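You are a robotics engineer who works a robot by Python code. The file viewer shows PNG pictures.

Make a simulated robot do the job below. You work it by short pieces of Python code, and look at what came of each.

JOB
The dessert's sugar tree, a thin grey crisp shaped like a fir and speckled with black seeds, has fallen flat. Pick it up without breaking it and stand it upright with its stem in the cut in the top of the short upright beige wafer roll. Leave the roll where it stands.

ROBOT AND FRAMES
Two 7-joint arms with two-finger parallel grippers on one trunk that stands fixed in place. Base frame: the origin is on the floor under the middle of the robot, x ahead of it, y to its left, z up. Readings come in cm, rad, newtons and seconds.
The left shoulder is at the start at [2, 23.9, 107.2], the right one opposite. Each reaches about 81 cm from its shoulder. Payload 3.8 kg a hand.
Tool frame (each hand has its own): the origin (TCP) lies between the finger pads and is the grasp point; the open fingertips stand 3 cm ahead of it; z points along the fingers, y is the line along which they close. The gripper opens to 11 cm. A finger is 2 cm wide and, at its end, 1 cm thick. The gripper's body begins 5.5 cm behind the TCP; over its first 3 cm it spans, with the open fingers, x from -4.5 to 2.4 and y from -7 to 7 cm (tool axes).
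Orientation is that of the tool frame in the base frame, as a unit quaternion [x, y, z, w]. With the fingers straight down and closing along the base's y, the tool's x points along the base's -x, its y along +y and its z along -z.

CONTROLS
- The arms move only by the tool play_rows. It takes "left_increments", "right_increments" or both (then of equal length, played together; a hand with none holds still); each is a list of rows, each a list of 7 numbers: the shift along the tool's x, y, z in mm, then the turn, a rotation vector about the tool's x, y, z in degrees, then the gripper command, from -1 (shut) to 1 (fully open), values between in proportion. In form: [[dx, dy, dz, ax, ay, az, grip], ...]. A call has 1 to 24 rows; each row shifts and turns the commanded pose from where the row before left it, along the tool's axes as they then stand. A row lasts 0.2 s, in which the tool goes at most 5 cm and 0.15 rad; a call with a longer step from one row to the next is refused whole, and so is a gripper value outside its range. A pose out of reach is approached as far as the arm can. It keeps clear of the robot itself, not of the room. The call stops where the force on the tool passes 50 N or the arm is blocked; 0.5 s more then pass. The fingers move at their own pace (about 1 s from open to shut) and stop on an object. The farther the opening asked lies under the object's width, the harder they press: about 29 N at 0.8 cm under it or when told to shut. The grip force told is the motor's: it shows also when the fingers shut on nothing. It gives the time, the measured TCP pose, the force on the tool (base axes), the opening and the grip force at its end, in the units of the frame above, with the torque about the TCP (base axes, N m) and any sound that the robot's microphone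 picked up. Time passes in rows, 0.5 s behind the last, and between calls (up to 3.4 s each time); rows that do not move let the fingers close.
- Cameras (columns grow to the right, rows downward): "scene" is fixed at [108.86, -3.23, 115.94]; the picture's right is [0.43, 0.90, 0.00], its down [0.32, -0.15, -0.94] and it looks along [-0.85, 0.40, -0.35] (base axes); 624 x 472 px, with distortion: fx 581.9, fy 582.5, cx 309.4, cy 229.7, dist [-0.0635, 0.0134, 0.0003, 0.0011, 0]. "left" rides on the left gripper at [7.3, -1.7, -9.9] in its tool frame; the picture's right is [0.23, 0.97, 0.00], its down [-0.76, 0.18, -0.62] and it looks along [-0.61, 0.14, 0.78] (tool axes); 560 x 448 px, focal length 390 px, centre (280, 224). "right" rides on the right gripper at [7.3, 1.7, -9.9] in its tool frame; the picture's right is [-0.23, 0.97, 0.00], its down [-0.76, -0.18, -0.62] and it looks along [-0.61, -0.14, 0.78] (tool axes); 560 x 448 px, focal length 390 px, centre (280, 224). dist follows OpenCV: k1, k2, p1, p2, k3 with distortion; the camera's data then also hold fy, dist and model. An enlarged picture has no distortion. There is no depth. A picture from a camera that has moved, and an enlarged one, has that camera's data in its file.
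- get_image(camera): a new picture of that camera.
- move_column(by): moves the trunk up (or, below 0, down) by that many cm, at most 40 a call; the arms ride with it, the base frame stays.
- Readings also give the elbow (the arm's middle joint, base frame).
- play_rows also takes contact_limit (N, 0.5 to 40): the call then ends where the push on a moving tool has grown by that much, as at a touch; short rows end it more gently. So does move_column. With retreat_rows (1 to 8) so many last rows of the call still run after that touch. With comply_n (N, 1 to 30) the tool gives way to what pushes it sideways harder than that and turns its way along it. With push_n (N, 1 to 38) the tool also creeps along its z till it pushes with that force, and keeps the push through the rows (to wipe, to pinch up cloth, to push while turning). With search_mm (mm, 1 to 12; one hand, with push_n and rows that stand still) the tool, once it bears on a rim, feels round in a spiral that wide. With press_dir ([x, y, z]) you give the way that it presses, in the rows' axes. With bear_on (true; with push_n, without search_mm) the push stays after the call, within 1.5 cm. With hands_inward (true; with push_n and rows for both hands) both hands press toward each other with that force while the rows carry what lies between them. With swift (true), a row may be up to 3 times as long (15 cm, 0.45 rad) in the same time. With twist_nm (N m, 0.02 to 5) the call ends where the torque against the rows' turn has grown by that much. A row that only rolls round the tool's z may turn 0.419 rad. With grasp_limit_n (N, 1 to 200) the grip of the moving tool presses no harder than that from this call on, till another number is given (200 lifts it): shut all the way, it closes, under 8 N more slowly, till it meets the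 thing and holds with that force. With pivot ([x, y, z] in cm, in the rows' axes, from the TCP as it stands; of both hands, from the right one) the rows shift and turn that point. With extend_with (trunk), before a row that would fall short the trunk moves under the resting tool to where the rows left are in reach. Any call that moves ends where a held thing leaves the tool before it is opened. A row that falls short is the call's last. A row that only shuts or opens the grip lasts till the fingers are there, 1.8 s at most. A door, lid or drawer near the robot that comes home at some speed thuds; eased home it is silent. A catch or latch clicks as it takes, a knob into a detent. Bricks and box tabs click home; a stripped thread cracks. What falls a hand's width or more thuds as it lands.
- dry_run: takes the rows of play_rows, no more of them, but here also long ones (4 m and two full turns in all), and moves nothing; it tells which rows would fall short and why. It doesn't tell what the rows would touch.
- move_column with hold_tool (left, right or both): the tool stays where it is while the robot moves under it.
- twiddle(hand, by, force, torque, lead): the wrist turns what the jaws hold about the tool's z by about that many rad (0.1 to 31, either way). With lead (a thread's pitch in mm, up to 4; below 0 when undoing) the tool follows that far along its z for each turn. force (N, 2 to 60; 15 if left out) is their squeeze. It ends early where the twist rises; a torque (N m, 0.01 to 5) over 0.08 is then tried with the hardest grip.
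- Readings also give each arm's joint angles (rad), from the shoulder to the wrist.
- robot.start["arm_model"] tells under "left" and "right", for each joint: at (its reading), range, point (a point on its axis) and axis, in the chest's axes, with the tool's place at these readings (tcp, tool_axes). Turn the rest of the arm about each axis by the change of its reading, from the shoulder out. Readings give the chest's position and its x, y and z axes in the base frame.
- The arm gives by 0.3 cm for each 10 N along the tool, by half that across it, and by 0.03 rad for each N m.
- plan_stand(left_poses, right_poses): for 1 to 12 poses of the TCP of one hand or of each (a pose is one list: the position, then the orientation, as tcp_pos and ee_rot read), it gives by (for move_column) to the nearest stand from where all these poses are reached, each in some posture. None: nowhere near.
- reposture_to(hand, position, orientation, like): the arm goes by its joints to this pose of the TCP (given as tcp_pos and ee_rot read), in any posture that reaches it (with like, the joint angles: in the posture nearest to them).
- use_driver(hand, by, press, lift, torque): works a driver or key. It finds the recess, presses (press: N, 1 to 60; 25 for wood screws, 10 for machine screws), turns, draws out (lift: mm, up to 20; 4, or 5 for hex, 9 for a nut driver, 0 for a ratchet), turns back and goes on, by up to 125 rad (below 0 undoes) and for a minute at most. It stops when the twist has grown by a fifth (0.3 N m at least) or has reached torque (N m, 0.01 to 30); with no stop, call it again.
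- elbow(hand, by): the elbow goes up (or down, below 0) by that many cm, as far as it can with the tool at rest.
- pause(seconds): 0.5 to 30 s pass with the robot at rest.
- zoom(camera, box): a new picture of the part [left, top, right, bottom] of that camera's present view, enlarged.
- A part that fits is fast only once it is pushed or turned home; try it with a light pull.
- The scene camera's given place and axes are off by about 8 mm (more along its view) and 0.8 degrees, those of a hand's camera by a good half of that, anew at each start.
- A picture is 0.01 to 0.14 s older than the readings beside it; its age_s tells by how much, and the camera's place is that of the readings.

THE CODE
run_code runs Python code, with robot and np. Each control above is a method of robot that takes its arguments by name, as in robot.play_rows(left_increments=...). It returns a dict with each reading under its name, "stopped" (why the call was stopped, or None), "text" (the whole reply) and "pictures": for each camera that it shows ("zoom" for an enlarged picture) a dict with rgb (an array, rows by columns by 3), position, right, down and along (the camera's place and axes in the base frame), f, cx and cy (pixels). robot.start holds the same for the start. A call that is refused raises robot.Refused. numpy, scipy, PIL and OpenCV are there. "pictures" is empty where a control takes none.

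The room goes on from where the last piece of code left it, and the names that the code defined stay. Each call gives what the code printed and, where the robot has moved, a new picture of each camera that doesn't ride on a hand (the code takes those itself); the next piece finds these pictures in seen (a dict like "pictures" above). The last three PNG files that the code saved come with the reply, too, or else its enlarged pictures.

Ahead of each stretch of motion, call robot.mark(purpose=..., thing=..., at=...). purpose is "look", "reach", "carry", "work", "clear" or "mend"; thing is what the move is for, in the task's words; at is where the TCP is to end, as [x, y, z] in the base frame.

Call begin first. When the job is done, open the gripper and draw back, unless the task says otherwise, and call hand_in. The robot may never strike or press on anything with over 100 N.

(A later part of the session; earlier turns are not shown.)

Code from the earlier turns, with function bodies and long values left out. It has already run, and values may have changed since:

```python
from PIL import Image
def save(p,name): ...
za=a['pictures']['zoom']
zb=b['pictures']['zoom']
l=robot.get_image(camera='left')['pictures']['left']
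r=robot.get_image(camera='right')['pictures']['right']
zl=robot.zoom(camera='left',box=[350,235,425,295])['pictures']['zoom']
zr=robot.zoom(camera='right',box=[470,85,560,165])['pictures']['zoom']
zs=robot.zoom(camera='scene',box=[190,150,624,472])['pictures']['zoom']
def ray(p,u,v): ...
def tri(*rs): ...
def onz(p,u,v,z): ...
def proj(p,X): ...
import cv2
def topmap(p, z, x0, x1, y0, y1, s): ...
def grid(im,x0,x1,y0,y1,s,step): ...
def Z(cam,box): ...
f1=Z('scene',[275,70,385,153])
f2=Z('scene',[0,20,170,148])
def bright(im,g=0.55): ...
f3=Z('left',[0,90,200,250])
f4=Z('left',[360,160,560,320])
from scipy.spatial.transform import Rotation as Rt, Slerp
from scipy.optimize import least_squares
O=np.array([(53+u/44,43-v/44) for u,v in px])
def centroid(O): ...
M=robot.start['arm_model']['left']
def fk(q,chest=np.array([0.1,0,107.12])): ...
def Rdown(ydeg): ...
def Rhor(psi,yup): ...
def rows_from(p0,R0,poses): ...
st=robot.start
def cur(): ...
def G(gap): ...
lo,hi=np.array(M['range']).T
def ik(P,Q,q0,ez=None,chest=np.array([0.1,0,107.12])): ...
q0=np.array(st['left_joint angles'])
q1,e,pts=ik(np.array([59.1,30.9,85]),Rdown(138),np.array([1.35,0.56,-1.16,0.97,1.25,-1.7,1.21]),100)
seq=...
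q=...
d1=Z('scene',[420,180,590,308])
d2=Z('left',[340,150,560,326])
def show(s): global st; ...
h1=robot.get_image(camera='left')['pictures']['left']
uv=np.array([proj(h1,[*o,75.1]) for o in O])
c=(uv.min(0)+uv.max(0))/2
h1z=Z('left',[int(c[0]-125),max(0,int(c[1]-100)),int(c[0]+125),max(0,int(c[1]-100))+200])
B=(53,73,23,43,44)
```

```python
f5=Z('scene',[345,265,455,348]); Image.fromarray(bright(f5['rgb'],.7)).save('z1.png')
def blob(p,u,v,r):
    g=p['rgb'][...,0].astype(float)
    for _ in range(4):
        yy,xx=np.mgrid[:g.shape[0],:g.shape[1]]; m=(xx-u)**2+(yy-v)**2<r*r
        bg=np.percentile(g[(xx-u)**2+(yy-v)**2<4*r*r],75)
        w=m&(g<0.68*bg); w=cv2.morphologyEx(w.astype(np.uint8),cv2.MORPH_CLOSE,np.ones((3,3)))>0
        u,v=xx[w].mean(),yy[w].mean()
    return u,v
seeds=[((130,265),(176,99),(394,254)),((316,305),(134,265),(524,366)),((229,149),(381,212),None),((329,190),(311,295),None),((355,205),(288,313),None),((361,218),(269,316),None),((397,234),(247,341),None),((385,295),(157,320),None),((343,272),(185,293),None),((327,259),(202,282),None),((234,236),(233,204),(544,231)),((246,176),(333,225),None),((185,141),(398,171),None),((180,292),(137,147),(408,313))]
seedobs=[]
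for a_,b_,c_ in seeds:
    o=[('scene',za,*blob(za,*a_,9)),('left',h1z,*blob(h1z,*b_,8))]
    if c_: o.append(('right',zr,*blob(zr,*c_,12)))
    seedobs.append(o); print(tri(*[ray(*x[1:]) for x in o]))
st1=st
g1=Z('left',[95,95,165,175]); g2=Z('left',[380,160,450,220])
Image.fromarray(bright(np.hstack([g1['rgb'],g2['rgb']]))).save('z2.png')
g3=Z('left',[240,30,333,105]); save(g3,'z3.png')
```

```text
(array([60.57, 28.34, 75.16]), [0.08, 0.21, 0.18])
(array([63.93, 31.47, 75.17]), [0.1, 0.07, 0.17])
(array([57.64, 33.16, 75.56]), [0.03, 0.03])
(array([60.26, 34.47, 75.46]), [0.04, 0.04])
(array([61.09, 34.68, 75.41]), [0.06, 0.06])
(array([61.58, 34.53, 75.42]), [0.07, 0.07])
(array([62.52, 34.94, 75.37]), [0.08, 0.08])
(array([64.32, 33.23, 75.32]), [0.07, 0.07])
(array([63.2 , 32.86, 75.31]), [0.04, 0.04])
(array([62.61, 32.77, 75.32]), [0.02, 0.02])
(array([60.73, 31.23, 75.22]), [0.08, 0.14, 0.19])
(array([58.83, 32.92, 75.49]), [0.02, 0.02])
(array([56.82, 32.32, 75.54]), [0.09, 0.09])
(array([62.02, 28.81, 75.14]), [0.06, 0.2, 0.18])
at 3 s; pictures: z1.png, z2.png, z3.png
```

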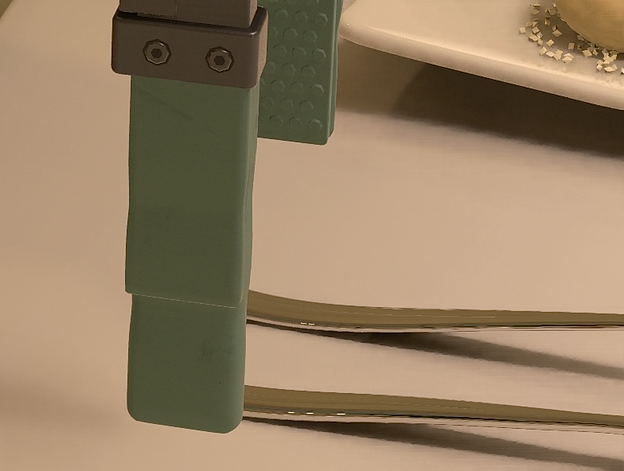

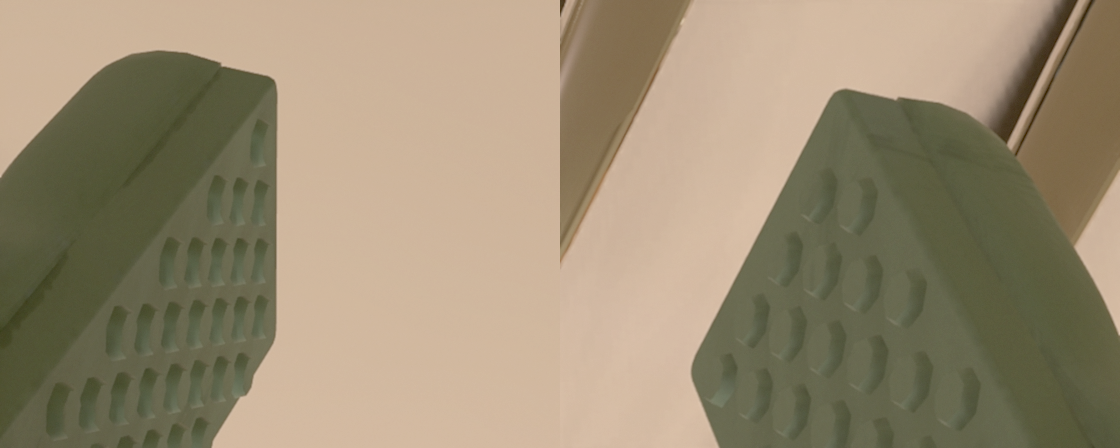

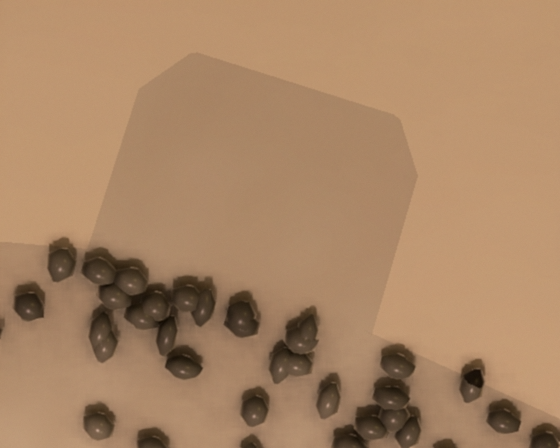

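```python
def corr(p,d):
    A=np.c_[p['right'],p['down'],p['along']]
    q=dict(p); q['position']=np.array(p['position'])+A@d[:3]
    A2=A@Rt.from_rotvec(d[3:]).as_matrix(); q['right'],q['down'],q['along']=A2.T
    return q
def pose(s,h='left'): return np.array(s[h+'_tcp_pos'],float),Rt.from_quat(s[h+'_ee_rot'])
P0=pose(robot.start);P0r=pose(robot.start,'right');P1=pose(st1)
# (cam,pic,u,v,pose,sx,y,sigma cm)
fobs=[('left',g1,277,76,P1,1,-5.5,.025),('left',g1,276,342,P1,-1,-5.5,.025),('left',g2,276,87,P1,1,5.5,.025),('left',g2,128,371,P1,-1,5.5,.025),
('left',f3,362,53,P0,1,-5.5,.03),('left',f3,361,190,P0,-1,-5.5,.03),('left',f4,153,32,P0,1,5.5,.03),('left',f4,98,139,P0,-1,5.5,.03),
('scene',f1,150,411,P0,-1,-5.5,.05),('scene',f1,472,356,P0,1,5.5,.05),('scene',f1,506,368,P0,-1,5.5,.05),
('scene',f2,106,394,P0r,-1,-5.5,.05),('scene',f2,490,346,P0r,1,5.5,.05),('scene',f2,504,359,P0r,-1,5.5,.05),('scene',f5,328,145,P1,-1,5.5,.04),
('right',r,131,175,P0r,1,-5.5,.06),('right',r,151,212,P0r,-1,-5.5,.06),('right',r,418,113,P0r,1,5.5,.06),('right',r,419,161,P0r,-1,5.5,.06)]
slotobs=[[('scene',zb,*s),('left',zl,*l_)] for s,l_ in [((234,231),(202,302)),((248,239),(191,322)),((347,204),(393,335)),((361,211),(381,355))]]
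groups={'seed':seedobs,'slot':slotobs}
zprior={}
def bundle():
    names=list(groups)
    x0=[*np.zeros(18),1,3]
    for n in names:
        X=np.array([tri(*[ray(*x[1:4]) for x in o])[0] for o in groups[n]]); x0+= [X[:,2].mean(),*X[:,:2].ravel()]
    def unpack(x):
        D={'scene':x[:6],'left':x[6:12],'right':x[12:18]};k=20;out={}
        for n in names:
            m=len(groups[n]); out[n]=np.c_[x[k+1:k+1+2*m].reshape(m,2),np.full(m,x[k])];k+=1+2*m
        return D,out
    def e1(D,c,p,u,v,X,s):
        q=corr(p,D[c]); return (proj(q,X)-[u,v])/p['f']*((X-q['position'])@q['along'])/s
    def f(x):
        D,out=unpack(x)
        e=[*(x[:3]/[.6,.6,1]),*(x[3:6]/.011),*(x[6:9]/.35),*(x[9:12]/.007),*(x[12:15]/.35),*(x[15:18]/.007),(x[18]-1)/.05,(x[19]-3)/.05]
        for c,p,u,v,(P,Q),sx,y,s in fobs: e+=list(e1(D,c,p,u,v,P+Q.apply([sx*x[18],y,x[19]]),s))
        for n in names:
            if n in zprior: e.append((out[n][0,2]-zprior[n][0])/zprior[n][1])
            for o,X in zip(groups[n],out[n]):
                for c,p,u,v in o: e+=list(e1(D,c,p,u,v,X,.05))
        return np.array(e)
    s=least_squares(f,x0,x_scale='jac'); D,out=unpack(s.x)
    sd=np.sqrt(np.diag(np.linalg.inv(s.jac.T@s.jac)))
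    print('rms',np.sqrt((s.fun**2).mean()),'max',abs(s.fun).max(),s.x[18:20])
    for c in D: print(c,D[c][:3],np.degrees(D[c][3:]))
    print('sd',{n:v[0] for n,v in unpack(sd)[1].items()})
    return D,out
D,out=bundle(); print(out['slot'],out['seed'][:3])
zt=out['seed'][0,2]
B=(54,68,26,40,50)
Image.fromarray(np.hstack([grid(topmap(corr(h1z,D['left']),zt-.1,*B),*B,1),grid(topmap(corr(za,D['scene']),zt-.1,*B),*B,1)])).save('z1.png')
```

```text
rms 0.7272935587812215 max 2.4975579230042113 [0.97 3.02]
scene [ 0.67 -0.08  1.48] [-0.34  0.12  0.67]
left [ 0.09  0.36 -0.44] [ 0.07  0.71 -0.12]
right [ 0.26  0.1  -0.22] [ 0.16  0.22 -0.07]
sd {'seed': array([0.05, 0.04, 0.07]), 'slot': array([0.1 , 0.09, 0.09])}
[[47.7  56.59 79.31]
 [48.13 56.59 79.31]
 [47.71 59.66 79.31]
 [48.13 59.66 79.31]] [[60.55 28.83 75.02]
 [63.93 31.98 75.02]
 [57.43 33.82 75.02]]
at 3 s; pictures: z1.png
```

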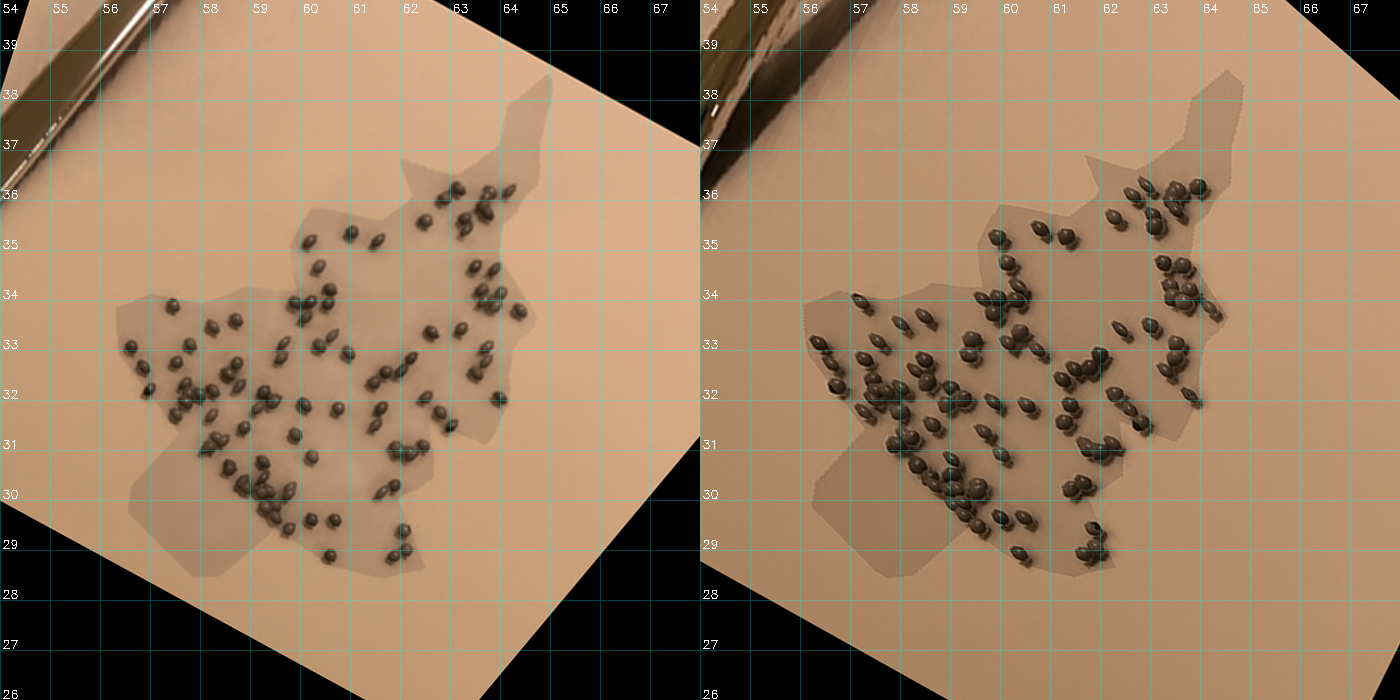

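```python
def ease(s): return s*s*(3-2*s)
def line(p0,R0,p1,R1,n,g0,g1=None,e=ease):
    g1=g0 if g1 is None else g1
    sl=Slerp([0,1],Rt.concatenate([R0,R1]))
    return [(np.array(p0)+(np.array(p1)-np.array(p0))*e(s),sl(min(1,e(s))),g0+(g1-g0)*s) for s in np.arange(1,n+1)/n]
p,R=cur()
robot.mark(purpose='reach',thing='sugar tree',at=[59.4,31.22,77.9])
show(robot.play_rows(left_increments=rows_from(p,R,line(p,R,[59.4,31.22,78.45],Rdown(139.5),6,G(9.0)))))
show(robot.play_rows(left_increments=[[0,0,0.5,0,0,0,G(9.0)]]*20,contact_limit=2.0))
h2=robot.get_image(camera='left')['pictures']['left']; save(h2,'z1.png')
f6=Z('scene',[345,325,455,408]); save(f6,'z2.png')
```

```text
{'stopped': None, 't': 4.4, 'left_tcp_pos': [59.58, 31.35, 78.36], 'left_ee_rot': [-0.42, 0.908, 0.001, -0.001], 'left_wrist_force': [0.2, 0.3, 0.0], 'left_wrist_torque': [0.02, 0.01, -0.02], 'left_finger_gap': 9.01, 'left_grasp_force': 0.0, 'left_joint angles': [1.168, 0.471, -0.962, 0.857, 1.03, -1.632, 1.122], 'left_elbow': [30.16, 36.19, 97.08], "left joints allow a turn about the tool's z of": [4.189, -1.92], 'chest position': [0.1, 0.02, 107.14]}
["left joints allow a turn about the tool's z of: [4.189, -1.92]"]
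{'stopped': "stopped in row 7 (left hand): the force on the tool changed by as much as was asked; the commanded pose now lies on the row's line, as far along as the tool got", 't': 6.3, 'left_tcp_pos': [59.41, 31.13, 78.2], 'left_ee_rot': [-0.42, 0.908, 0.0, 0.001], 'left_wrist_force': [-0.4, 0.1, 0.9], 'left_wrist_torque': [-0.01, 0.01, 0.03], 'left_finger_gap': 9.01, 'left_grasp_force': 0.0, 'left_joint angles': [1.164, 0.473, -0.96, 0.862, 1.028, -1.63, 1.126], 'left_elbow': [30.06, 36.44, 97.02], "left joints allow a turn about the tool's z of": [4.189, -1.92], 'chest position': [0.1, 0.01, 107.14]}
["left joints allow a turn about the tool's z of: [4.189, -1.92]", "stopped in row 7 (left hand): the force on the tool changed by as much as was asked; the commanded pose now lies on the row's line, as far along as the tool got"]
at 6 s; pictures: scene, z1.png, z2.png
```

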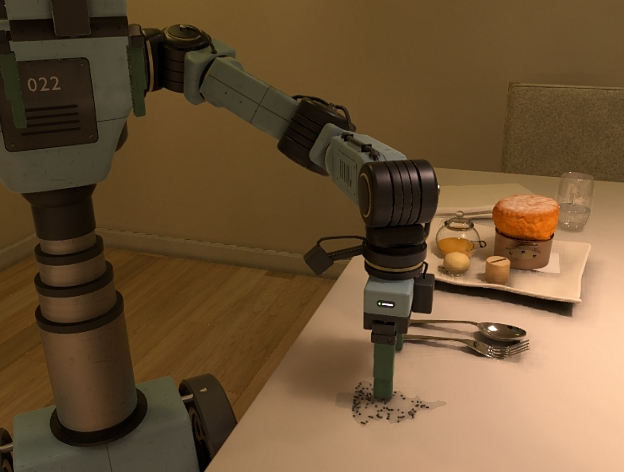

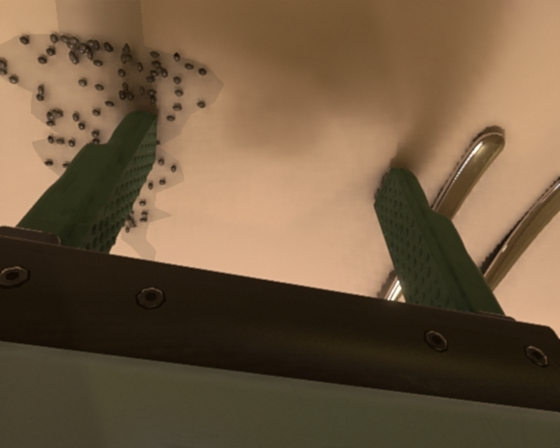

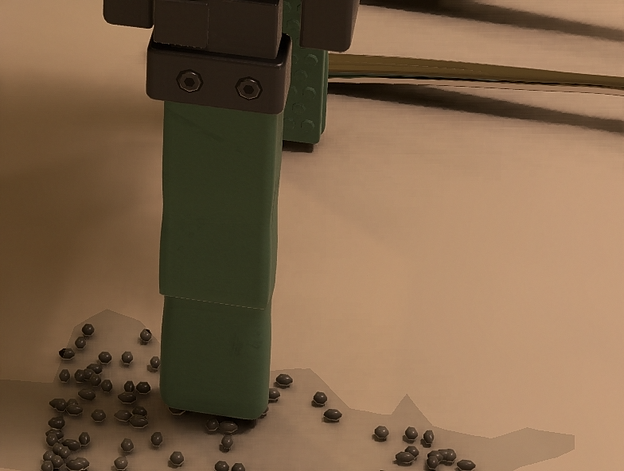

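```python
f7=Z('scene',[328,355,452,448]); save(f7,'z1.png')
h2z=Z('left',[0,0,330,264]); save(h2z,'z2.png')
B=(56,74,20,38,40)
Image.fromarray(np.hstack([grid(topmap(corr(h2z,D['left']),75.0,*B),*B,1),grid(topmap(corr(f7,D['scene']),75.0,*B),*B,1)])).save('z3.png')
st2=st; print(st['text'])
```

```text
t: 6.3
left_tcp_pos: [59.41, 31.13, 78.2]
left_ee_rot: [-0.42, 0.908, 0.0, 0.001]
left_wrist_force: [-0.4, 0.1, 0.9]
left_wrist_torque: [-0.01, 0.01, 0.03]
left_finger_gap: 9.01
left_grasp_force: 0.0
left_joint angles: [1.164, 0.473, -0.96, 0.862, 1.028, -1.63, 1.126]
left_elbow: [30.06, 36.44, 97.02]
right_tcp_pos: [41.99, 2.62, 107.57]
right_ee_rot: [0.0, 1.0, 0.0, 0.0]
right_wrist_force: [0.1, 0.1, -0.7]
right_wrist_torque: [0.0, -0.01, 0.01]
right_finger_gap: 11.01
right_grasp_force: 0.0
right_joint angles: [1.785, 0.077, -1.236, 1.368, -1.419, 1.953, -1.785]
right_elbow: [33.33, -23.55, 114.97]
left joints allow a turn about the tool's z of: [4.189, -1.92]
trunk travel left (down, up): [-16.9, 40.1]
chest position: [0.1, 0.01, 107.14]
chest axes: [[1.0, 0.0, 0.0], [0.0, 1.0, 0.0], [0.0, 0.0, 1.0]]
stopped in row 7 (left hand): the force on the tool changed by as much as was asked; the commanded pose now lies on the row's line, as far along as the tool got
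at 6 s; pictures: z1.png, z2.png, z3.png
```

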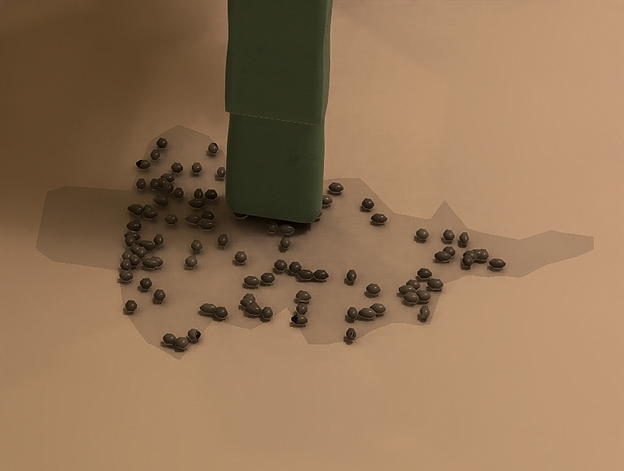

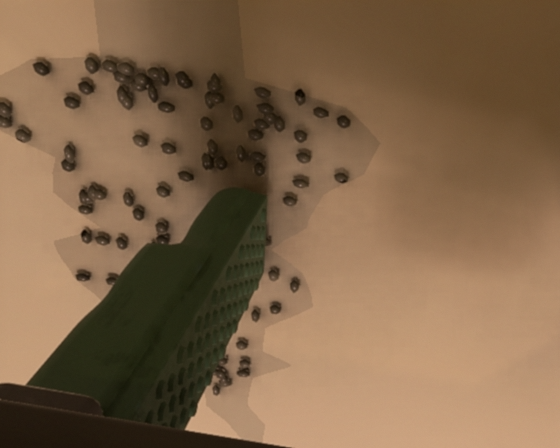

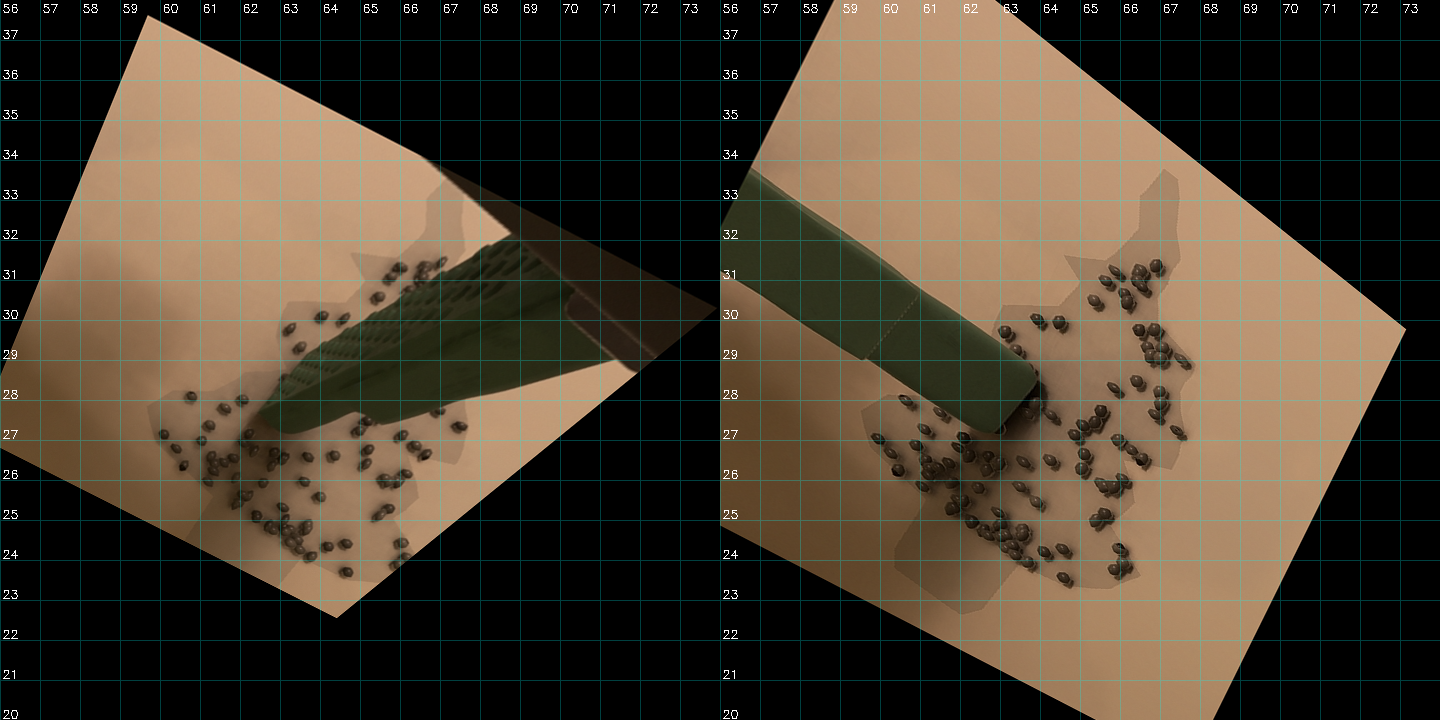

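```python
a0=robot.start['pictures']['scene']['rgb'].astype(int); a1=robot.get_image(camera='scene')['pictures']['scene']['rgb'].astype(int)
Image.fromarray(np.clip(abs(a1-a0)*4,0,255).astype(np.uint8)).save('z1.png')
q=np.array(st['left_joint angles'])
for P,yd in (([63.07,25.7,78.05],147.6),([61.5,23.7,78.05],143)):
    for dz in (0,-6):
        print(ik(np.array(P),Rdown(yd),q,97+dz/2,chest=np.array([0.1,0,107.12+dz]))[:2])
    p,R=cur()
    print(robot.dry_run(left_increments=rows_from(p,R,[(p+[0,0,1],R,.6),(np.array(P)+[0,0,1],Rdown(yd),.6),(P,Rdown(yd),.6)]))['text'])
# new seed matches
s2=[((130,306),(41,68)),((350,335),(83,275)),((213,148),(341,176)),((335,187),(295,284)),((367,204),(276,307)),((379,219),(256,314)),((421,235),(242,343)),((240,257),(185,176)),((162,143),(344,121)),((194,335),(23,134))]
groups['seed']=seedobs+[[('scene',f7,*blob(f7,*a_,10)),('left',h2z,*blob(h2z,*b_,10))] for a_,b_ in s2]
P2=pose(st2); fobs.append(('scene',f6,321,144,P2,-1,4.5,.04))
D,out=bundle(); print(out['slot'],out['seed'][:3])
f8=Z('scene',[380,330,420,360]); Image.fromarray(bright(f8['rgb'],.7)).save('z2.png')
f9=Z('scene',[364,380,404,410]); Image.fromarray(bright(f9['rgb'],.7)).save('z3.png')
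```

```text
(array([ 1.19,  0.03, -0.01,  0.45,  0.02, -1.64,  0.98]), np.float64(0.042251766798849316))
(array([ 1.27,  0.18, -0.55,  0.58,  0.59, -1.76,  1.14]), np.float64(0.000316876245612408))
every row is in reach
(array([ 1.19,  0.26, -0.87,  0.7 ,  0.88, -1.64,  1.21]), np.float64(3.523241424980497e-05))
(array([ 1.29,  0.31, -0.96,  0.79,  1.01, -1.73,  1.27]), np.float64(7.25307167543864e-06))
every row is in reach
rms 1.009474120199651 max 5.200013237279005 [0.98 3.02]
scene [ 0.85 -0.03  1.47] [-0.31 -0.01  0.71]
left [ 0.07  0.4  -0.46] [ 0.21  0.78 -0.01]
right [ 0.26  0.11 -0.22] [ 0.21  0.2  -0.1 ]
sd {'seed': array([0.04, 0.03, 0.06]), 'slot': array([0.07, 0.07, 0.07])}
[[47.65 56.6  79.27]
 [48.08 56.6  79.27]
 [47.66 59.67 79.27]
 [48.09 59.67 79.27]] [[60.53 28.84 74.95]
 [63.92 32.   74.95]
 [57.4  33.84 74.95]]
at 6 s; pictures: scene, z1.png, z2.png, z3.png
```

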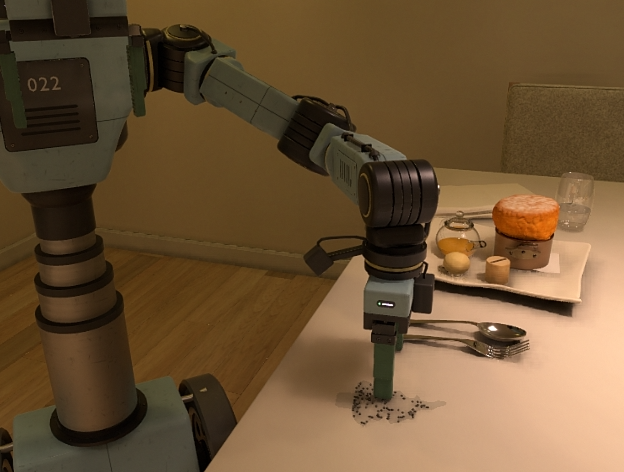

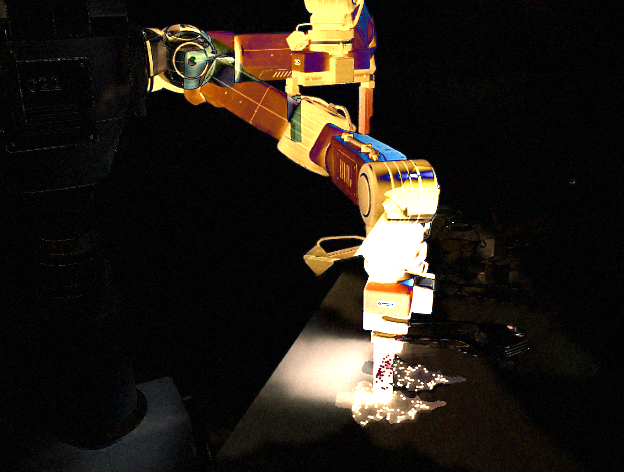

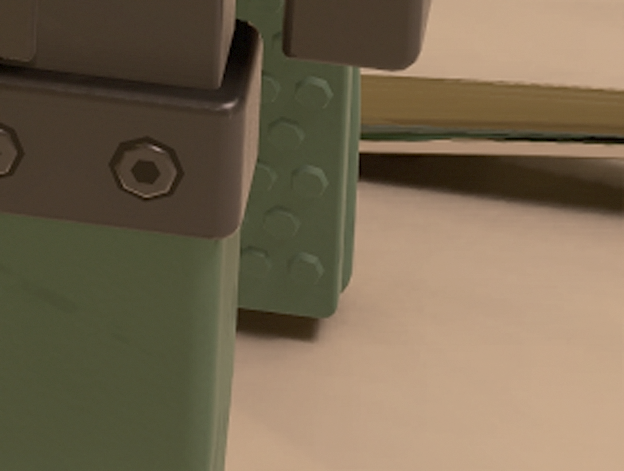

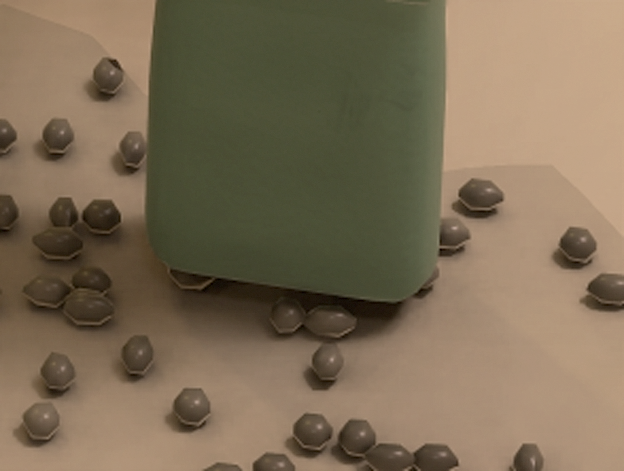

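```python
def bundle(verbose=True):
    names=list(groups)
    x0=[*np.zeros(18),1,3]
    for n in names:
        X=np.array([tri(*[ray(*x[1:4]) for x in o])[0] for o in groups[n]]); x0+= [X[:,2].mean(),*X[:,:2].ravel()]
    def unpack(x):
        D={'scene':x[:6],'left':x[6:12],'right':x[12:18]};k=20;out={}
        for n in names:
            m=len(groups[n]); out[n]=np.c_[x[k+1:k+1+2*m].reshape(m,2),np.full(m,x[k])];k+=1+2*m
        return D,out
    def e1(D,c,p,u,v,X,s):
        q=corr(p,D[c]); return (proj(q,X)-[u,v])/p['f']*((X-q['position'])@q['along'])/s
    def f(x):
        D,out=unpack(x)
        e=[*(x[:3]/[.6,.6,1]),*(x[3:6]/.011),*(x[6:9]/.35),*(x[9:12]/.007),*(x[12:15]/.35),*(x[15:18]/.007),(x[18]-1)/.15,(x[19]-3)/.25]
        for c,p,u,v,(P,Q),sx,y,s in fobs: e+=list(e1(D,c,p,u,v,P+Q.apply([sx*x[18],y,x[19]]),s))
        for n in names:
            for o,X in zip(groups[n],out[n]):
                for c,p,u,v in o: e+=list(e1(D,c,p,u,v,X,.05))
        for n in zprior: e.append((out[n][0,2]-zprior[n][0])/zprior[n][1])
        return np.array(e)
    s=least_squares(f,x0,x_scale='jac',loss='soft_l1',f_scale=1.5); D,out=unpack(s.x)
    print('rms',np.sqrt((s.fun**2).mean()),'max',abs(s.fun).max(),s.x[18:20])
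    for c in D: print(c,D[c][:3],np.degrees(D[c][3:]))
    if verbose: print(s.fun[20:20+2*len(fobs)].round(1)); print(s.fun[20+2*len(fobs):].round(1))
    return D,out
D,out=bundle(); print(out['slot'],out['seed'][:1])
zt=out['seed'][0,2]
B=(58,68,21,31,70)
Image.fromarray(np.hstack([grid(bright(topmap(corr(h2z,D['left']),zt,*B),.7),*B,1),grid(bright(topmap(corr(f7,D['scene']),zt,*B),.7),*B,1)])).save('z1.png')
B=(35,75,0,40,18)
Image.fromarray(np.hstack([grid(topmap(corr(zs,D['scene']),zt-.12,*B),*B,5),grid(topmap(corr(r,D['right']),zt-.12,*B),*B,5)])).save('z2.png')
for pic,c,pts_ in ((zs,'scene',[(16,470),(69,392),(227,163),(260,115)]),(r,'right',[(461,2),(265,272)]),(l,'left',[(116,178),(352,1)])):
    for uv in pts_:
        X=onz(corr(pic,D[c]),*uv,zt-.12);print(c,X,X[0]+X[1])
```

```text
rms 1.0451269457317838 max 6.715670179104572 [0.98 3.19]
scene [0.91 0.13 1.47] [-0.32 -0.05  0.69]
left [ 0.11  0.24 -0.34] [ 0.03  0.62 -0.03]
right [ 0.26  0.   -0.09] [ 0.18  0.2  -0.08]
[-0.6  2.3 -0.5  3.  -1.6  0.1 -2.5  1.1  1.7 -0.3  2.1 -1.3  2.1 -1.1
  1.  -0.2  2.8 -1.2 -0.6 -0.1 -0.1  0.1  0.8 -1.1 -0.4  2.  -2.3 -0.1
 -1.9  0.3 -0.4 -0.8  0.5  0.7  0.1  0.  -0.2  0.1 -5.   1. ]
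[-0.2  0.1 -0.   0.1  0.1  0.  -0.2  0.3  0.2  0.5 -0.2 -0.1 -0.   0.5
  0.3  0.   0.   0.4  0.2 -0.  -0.2  0.2  0.1  0.2 -0.1  0.8  0.4  0.1
 -0.2  0.4  0.2  0.2 -0.3  1.2  0.6  0.3 -0.3  0.5  0.2  0.3 -0.2  0.3
  0.2  0.2 -0.2  0.2  0.2  0.2 -0.1  0.1 -0.1  0.4  0.2  0.1  0.5 -0.2
 -0.1 -0.5  0.1 -0.1 -0.3 -0.2  0.2 -0.1  0.9 -0.8 -0.5 -0.6  0.5 -0.5
 -0.3 -0.4  0.8 -0.2 -0.1 -0.8  0.7 -0.3 -0.1 -0.8  0.5 -0.   0.  -0.6
  0.5  0.   0.1 -0.6  0.5 -0.2 -0.  -0.7 -1.6 -6.7 -1.4  4.6  1.4 -0.8
 -0.4 -1.3  1.  -1.  -0.5 -0.6  0.  -0.1 -0.   0.   0.1 -0.2 -0.1 -0.1
  0.  -0.1 -0.  -0.   0.2  0.1 -0.1 -0.3]
[[47.74 56.55 79.14]
 [48.17 56.55 79.14]
 [47.74 59.62 79.14]
 [48.17 59.61 79.14]] [[60.56 28.85 74.78]]
scene [65.78  6.62 74.66] 72.40254052482902
scene [60.06 12.23 74.66] 72.29227898575807
scene [29.15 42.94 74.66] 72.08437827682232
scene [16.96 55.02 74.66] 71.9803670240328
right [44.96 20.2  74.66] 65.16069279563924
right [76.48 -7.44 74.66] 69.0433873977921
left [44.6  27.34 74.66] 71.94100116132256
left [23.69 45.49 74.66] 69.18544308159343
at 6 s; pictures: z1.png, z2.png
```

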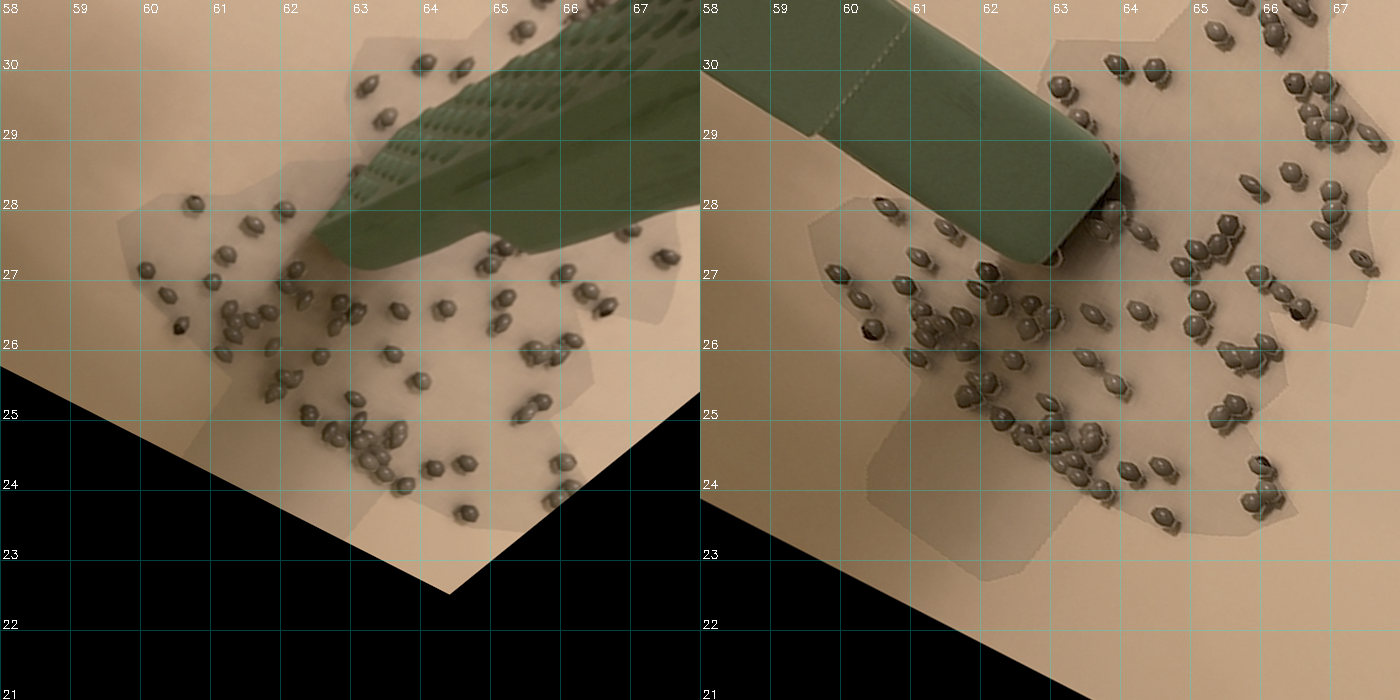

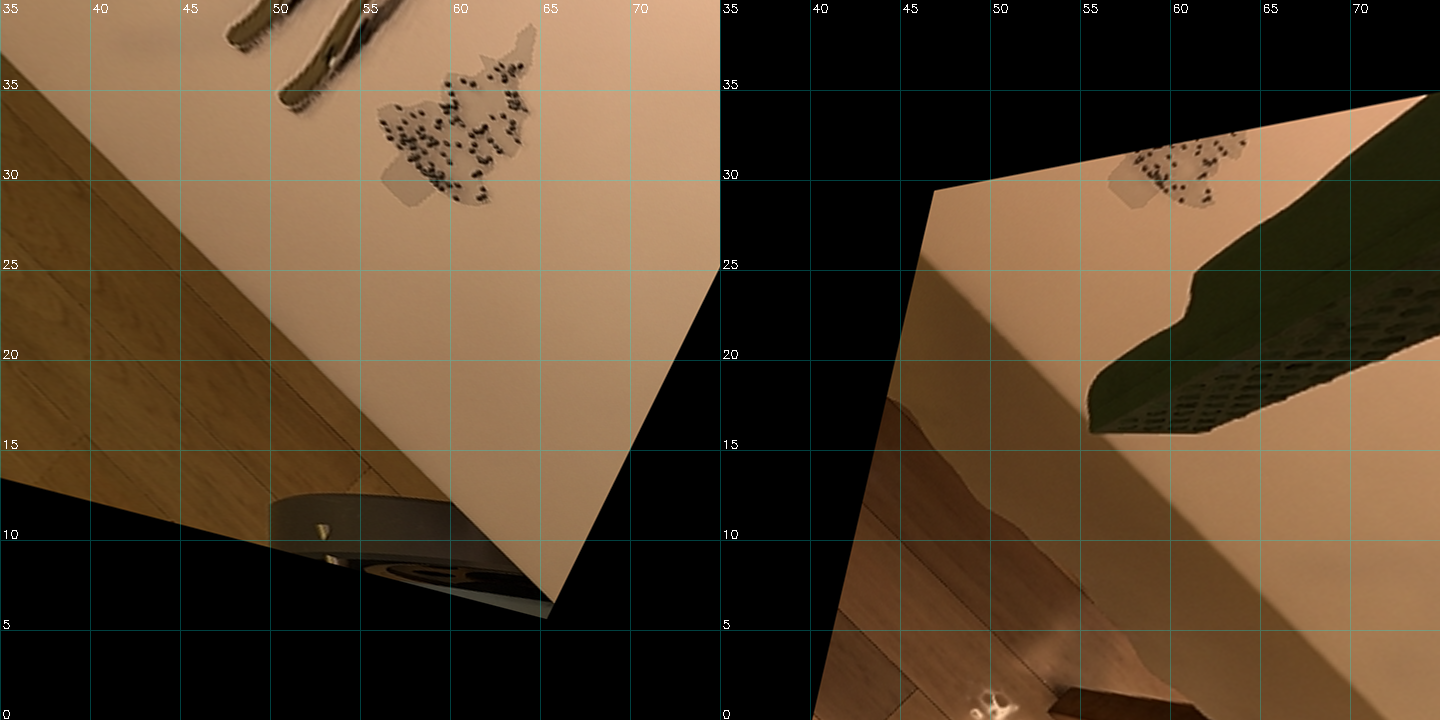

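```python
CAMR=None
def tcp_from_pic(p):
    A=np.c_[p['right'],p['down'],p['along']]
    R=Rt.from_matrix(A@CAMR.T); return np.array(p['position'])-R.apply(CAMP),R
CAMR=P0[1].inv().as_matrix()@np.c_[l['right'],l['down'],l['along']]; CAMP=P0[1].inv().apply(l['position']-P0[0])
print(CAMP,tcp_from_pic(h2z)[0],tcp_from_pic(h2z)[1].as_quat().round(4).tolist(),tcp_from_pic(h1z)[0],tcp_from_pic(h1z)[1].as_quat().round(4).tolist())
def now():
    return tcp_from_pic(robot.get_image(camera='left')['pictures']['left'])
def bez(pts,s):
    pts=[np.array(p,float) for p in pts]
    while len(pts)>1: pts=[a+(b-a)*s for a,b in zip(pts,pts[1:])]
    return pts[0]
p,R=now(); T=np.array([61.55,23.62,78.55]); sl=Slerp([0,1],Rt.concatenate([R,Rdown(142.5)]))
n=13
poses=[(bez([p,p+[0,0,3.2],T+[0,0,2.8],T],ease(s)),sl(ease(s)),G(9.0) if s<.25 else G(4.0)) for s in np.arange(1,n+1)/n]
robot.mark(purpose='mend',thing='sugar tree',at=[61.55,23.62,78.0])
show(robot.play_rows(left_increments=rows_from(p,R,poses)))
h3=robot.get_image(camera='left')['pictures']['left']; save(h3,'z1.png'); print(tcp_from_pic(h3)[0],tcp_from_pic(h3)[1].as_quat().round(4).tolist())
f10=Z('scene',[310,355,434,448]); save(f10,'z2.png')
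```

```text
[ 7.37 -1.83 -9.79] [59.4  31.3  78.34] [-0.4192, 0.9079, 0.0008, 0.0012] [58.96 30.87 86.07] [-0.4055, 0.9141, 0.0001, -0.0002]
{'stopped': None, 't': 9.3, 'left_tcp_pos': [61.62, 23.6, 78.39], 'left_ee_rot': [-0.442, 0.897, 0.002, -0.001], 'left_wrist_force': [0.5, 0.1, -0.2], 'left_wrist_torque': [0.0, 0.02, 0.0], 'left_finger_gap': 3.96, 'left_grasp_force': 0.1, 'left_joint angles': [1.227, 0.262, -0.969, 0.668, 0.97, -1.604, 1.211], 'left_elbow': [32.32, 29.89, 98.17], "left joints allow a turn about the tool's z of": [4.189, -1.92], 'chest position': [0.1, 0.01, 107.14]}
["left joints allow a turn about the tool's z of: [4.189, -1.92]"]
[61.51 23.71 78.31] [-0.4427, 0.8967, 0.0025, -0.0002]
at 9 s; pictures: scene, z1.png, z2.png
```

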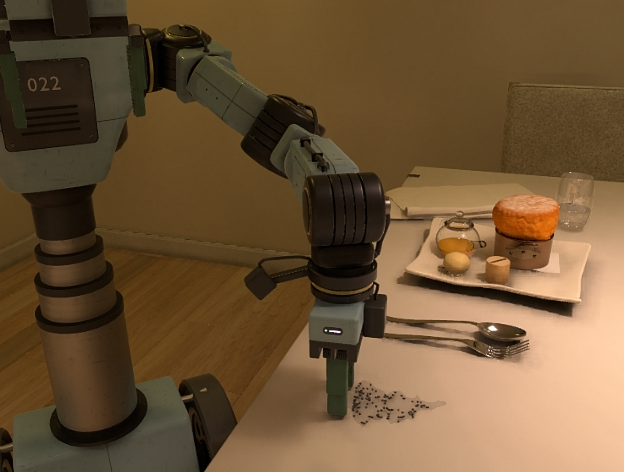

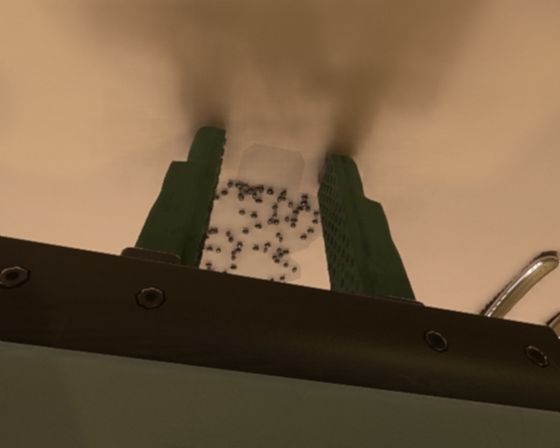

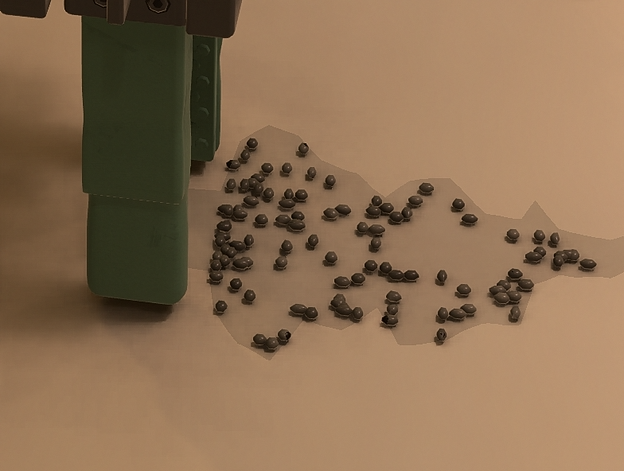

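```python
CAMP=np.array([7.3,-1.7,-9.9]); st3=st
robot.mark(purpose='reach',thing='sugar tree',at=[61.55,23.62,77.95])
show(robot.play_rows(left_increments=[[0,0,0.6,0,0,0,G(4.0)]]*16,contact_limit=3.0))
print(fk(np.array(st['left_joint angles']))[0])
f11=Z('scene',[320,378,380,423]); Image.fromarray(bright(f11['rgb'],.7)).save('z2.png')
h4=Z('left',[180,100,370,252]); Image.fromarray(bright(h4['rgb'],.7)).save('z1.png'); print(tcp_from_pic(h4)[0],tcp_from_pic(h4)[1].as_quat().round(4).tolist())
```

```text
{'stopped': "stopped in row 10 (left hand): the force on the tool changed by as much as was asked; the commanded pose now lies on the row's line, as far along as the tool got", 't': 11.9, 'left_tcp_pos': [61.65, 23.59, 78.07], 'left_ee_rot': [-0.443, 0.896, 0.002, 0.0], 'left_wrist_force': [-0.6, -0.2, 0.8], 'left_wrist_torque': [0.0, -0.04, 0.02], 'left_finger_gap': 3.96, 'left_grasp_force': 0.1, 'left_joint angles': [1.222, 0.26, -0.967, 0.665, 0.969, -1.597, 1.211], 'left_elbow': [32.56, 29.82, 98.28], "left joints allow a turn about the tool's z of": [4.189, -1.92], 'chest position': [0.1, 0.01, 107.14]}
["left joints allow a turn about the tool's z of: [4.189, -1.92]", "stopped in row 10 (left hand): the force on the tool changed by as much as was asked; the commanded pose now lies on the row's line, as far along as the tool got"]
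[61.74 23.54 77.9 ]
[61.62 23.47 77.99] [-0.443, 0.8965, 0.0025, -0.0007]
at 12 s; pictures: scene, z2.png, z1.png
```

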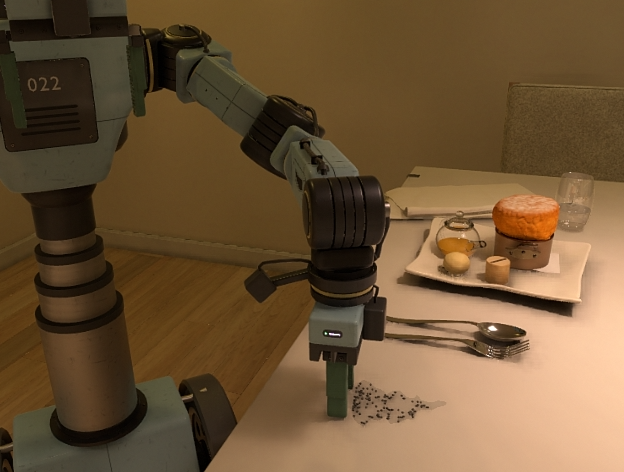

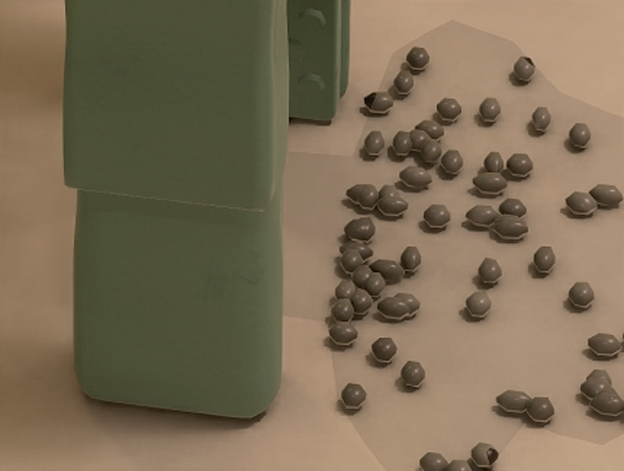

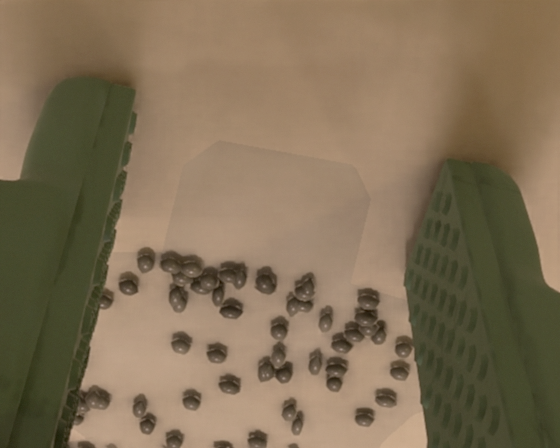

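```python
show(robot.play_rows(left_increments=[[0,0,0,0,0,0,G(g)] for g in (3.5,3.1,2.75,2.35,2.35)],grasp_limit_n=1.5))
f11=Z('scene',[320,378,380,423]); Image.fromarray(bright(f11['rgb'],.7)).save('z2.png')
h5=Z('left',[180,100,370,252]); Image.fromarray(bright(h5['rgb'],.7)).save('z1.png'); print(tcp_from_pic(h5)[0],tcp_from_pic(h5)[1].as_quat().round(4).tolist())
```

```text
{'stopped': None, 't': 13.3, 'left_tcp_pos': [61.65, 23.57, 78.07], 'left_ee_rot': [-0.442, 0.897, 0.001, 0.0], 'left_wrist_force': [-0.3, 1.2, 1.0], 'left_mean force': [0.13, 0.01, 0.11], 'left_wrist_torque': [0.0, 0.02, -0.04], 'left_finger_gap': 2.63, 'left_grasp_force': 4.0, 'left_joint angles': [1.222, 0.26, -0.967, 0.665, 0.969, -1.597, 1.211], 'left_elbow': [32.56, 29.82, 98.28], "left joints allow a turn about the tool's z of": [4.189, -1.92], 'chest position': [0.1, 0.01, 107.14]}
["left joints allow a turn about the tool's z of: [4.189, -1.92]"]
[61.61 23.45 77.98] [-0.4429, 0.8966, 0.0025, -0.0008]
at 13 s; pictures: scene, z2.png, z1.png
```

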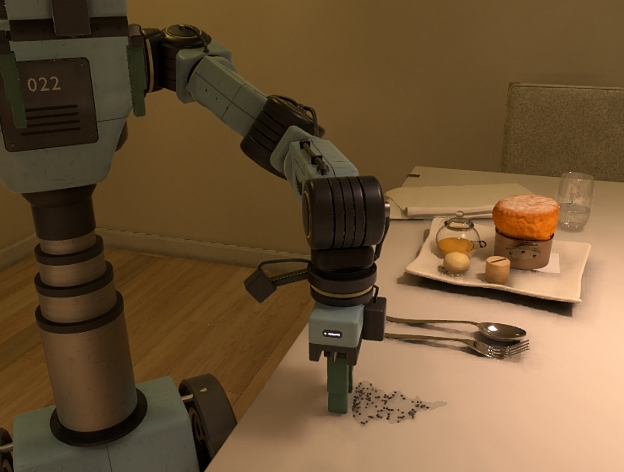

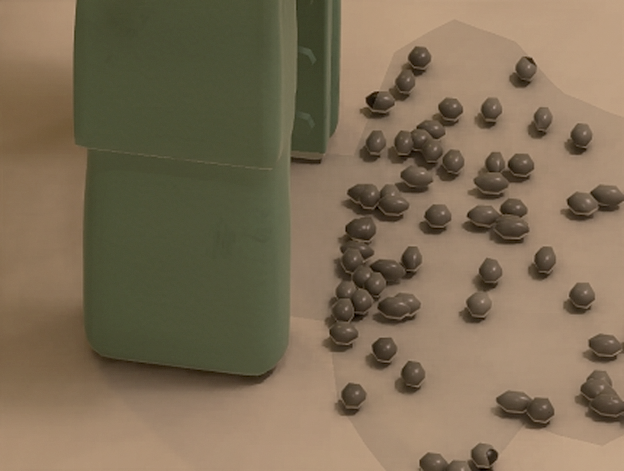

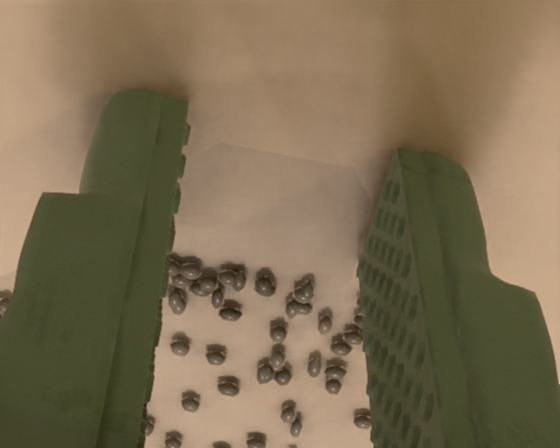

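```python
def trap(n,k=3):
    v=np.array([min(1,(i+1)/(k+1),(n-i)/(k+1)) for i in range(n)]); return np.cumsum(v)/v.sum()
pA=np.array([61.63,23.54,78.0]); pB=np.array([56.5,24.3,78.0]); pM=pA+(pB-pA)*0.5
poses=[(pA+(pM-pA)*s,Rdown(142.5-100*s),G(2.35)) for s in trap(17)]
robot.mark(purpose='work',thing='sugar tree',at=[56.5,24.3,78.0])
rows=rows_from(pA,Rdown(142.5),poses)
print(robot.dry_run(left_increments=rows)['text'])
show(robot.play_rows(left_increments=rows))
h6=Z('left',[180,100,370,252]); Image.fromarray(bright(h6['rgb'],.7)).save('z1.png'); print(tcp_from_pic(h6)[0],tcp_from_pic(h6)[1].as_quat().round(4).tolist())
def ZS(X,w):
    s=robot.start['pictures']['scene']; u,v=proj(corr(s,D['scene']),np.array(X,float))
    h=w*0.755; u=min(max(u,w/2),624-w/2); v=min(max(v,h/2),472-h/2)
    return Z('scene',[int(u-w/2),int(v-h/2),int(u+w/2),int(v+h/2)])
f12=ZS(pM+[2,-2,-3],120); Image.fromarray(bright(f12['rgb'],.7)).save('z2.png')
```

```text
every row is in reach
{'stopped': None, 't': 17.1, 'left_tcp_pos': [58.97, 23.88, 78.0], 'left_ee_rot': [0.401, 0.916, 0.001, 0.001], 'left_wrist_force': [-0.3, 0.4, 0.2], 'left_wrist_torque': [0.03, -0.03, -0.01], 'left_finger_gap': 2.63, 'left_grasp_force': 3.7, 'left_joint angles': [1.196, 0.412, -1.105, 0.946, 1.114, -1.604, -0.379], 'left_elbow': [30.97, 34.35, 96.96], "left joints allow a turn about the tool's z of": [2.618, -3.491], 'chest position': [0.1, -0.0, 107.11]}
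["left joints allow a turn about the tool's z of: [2.618, -3.491]"]
[58.85 23.93 77.86] [0.4006, 0.9163, 0.0004, 0.0023]
at 17 s; pictures: scene, z1.png, z2.png
```

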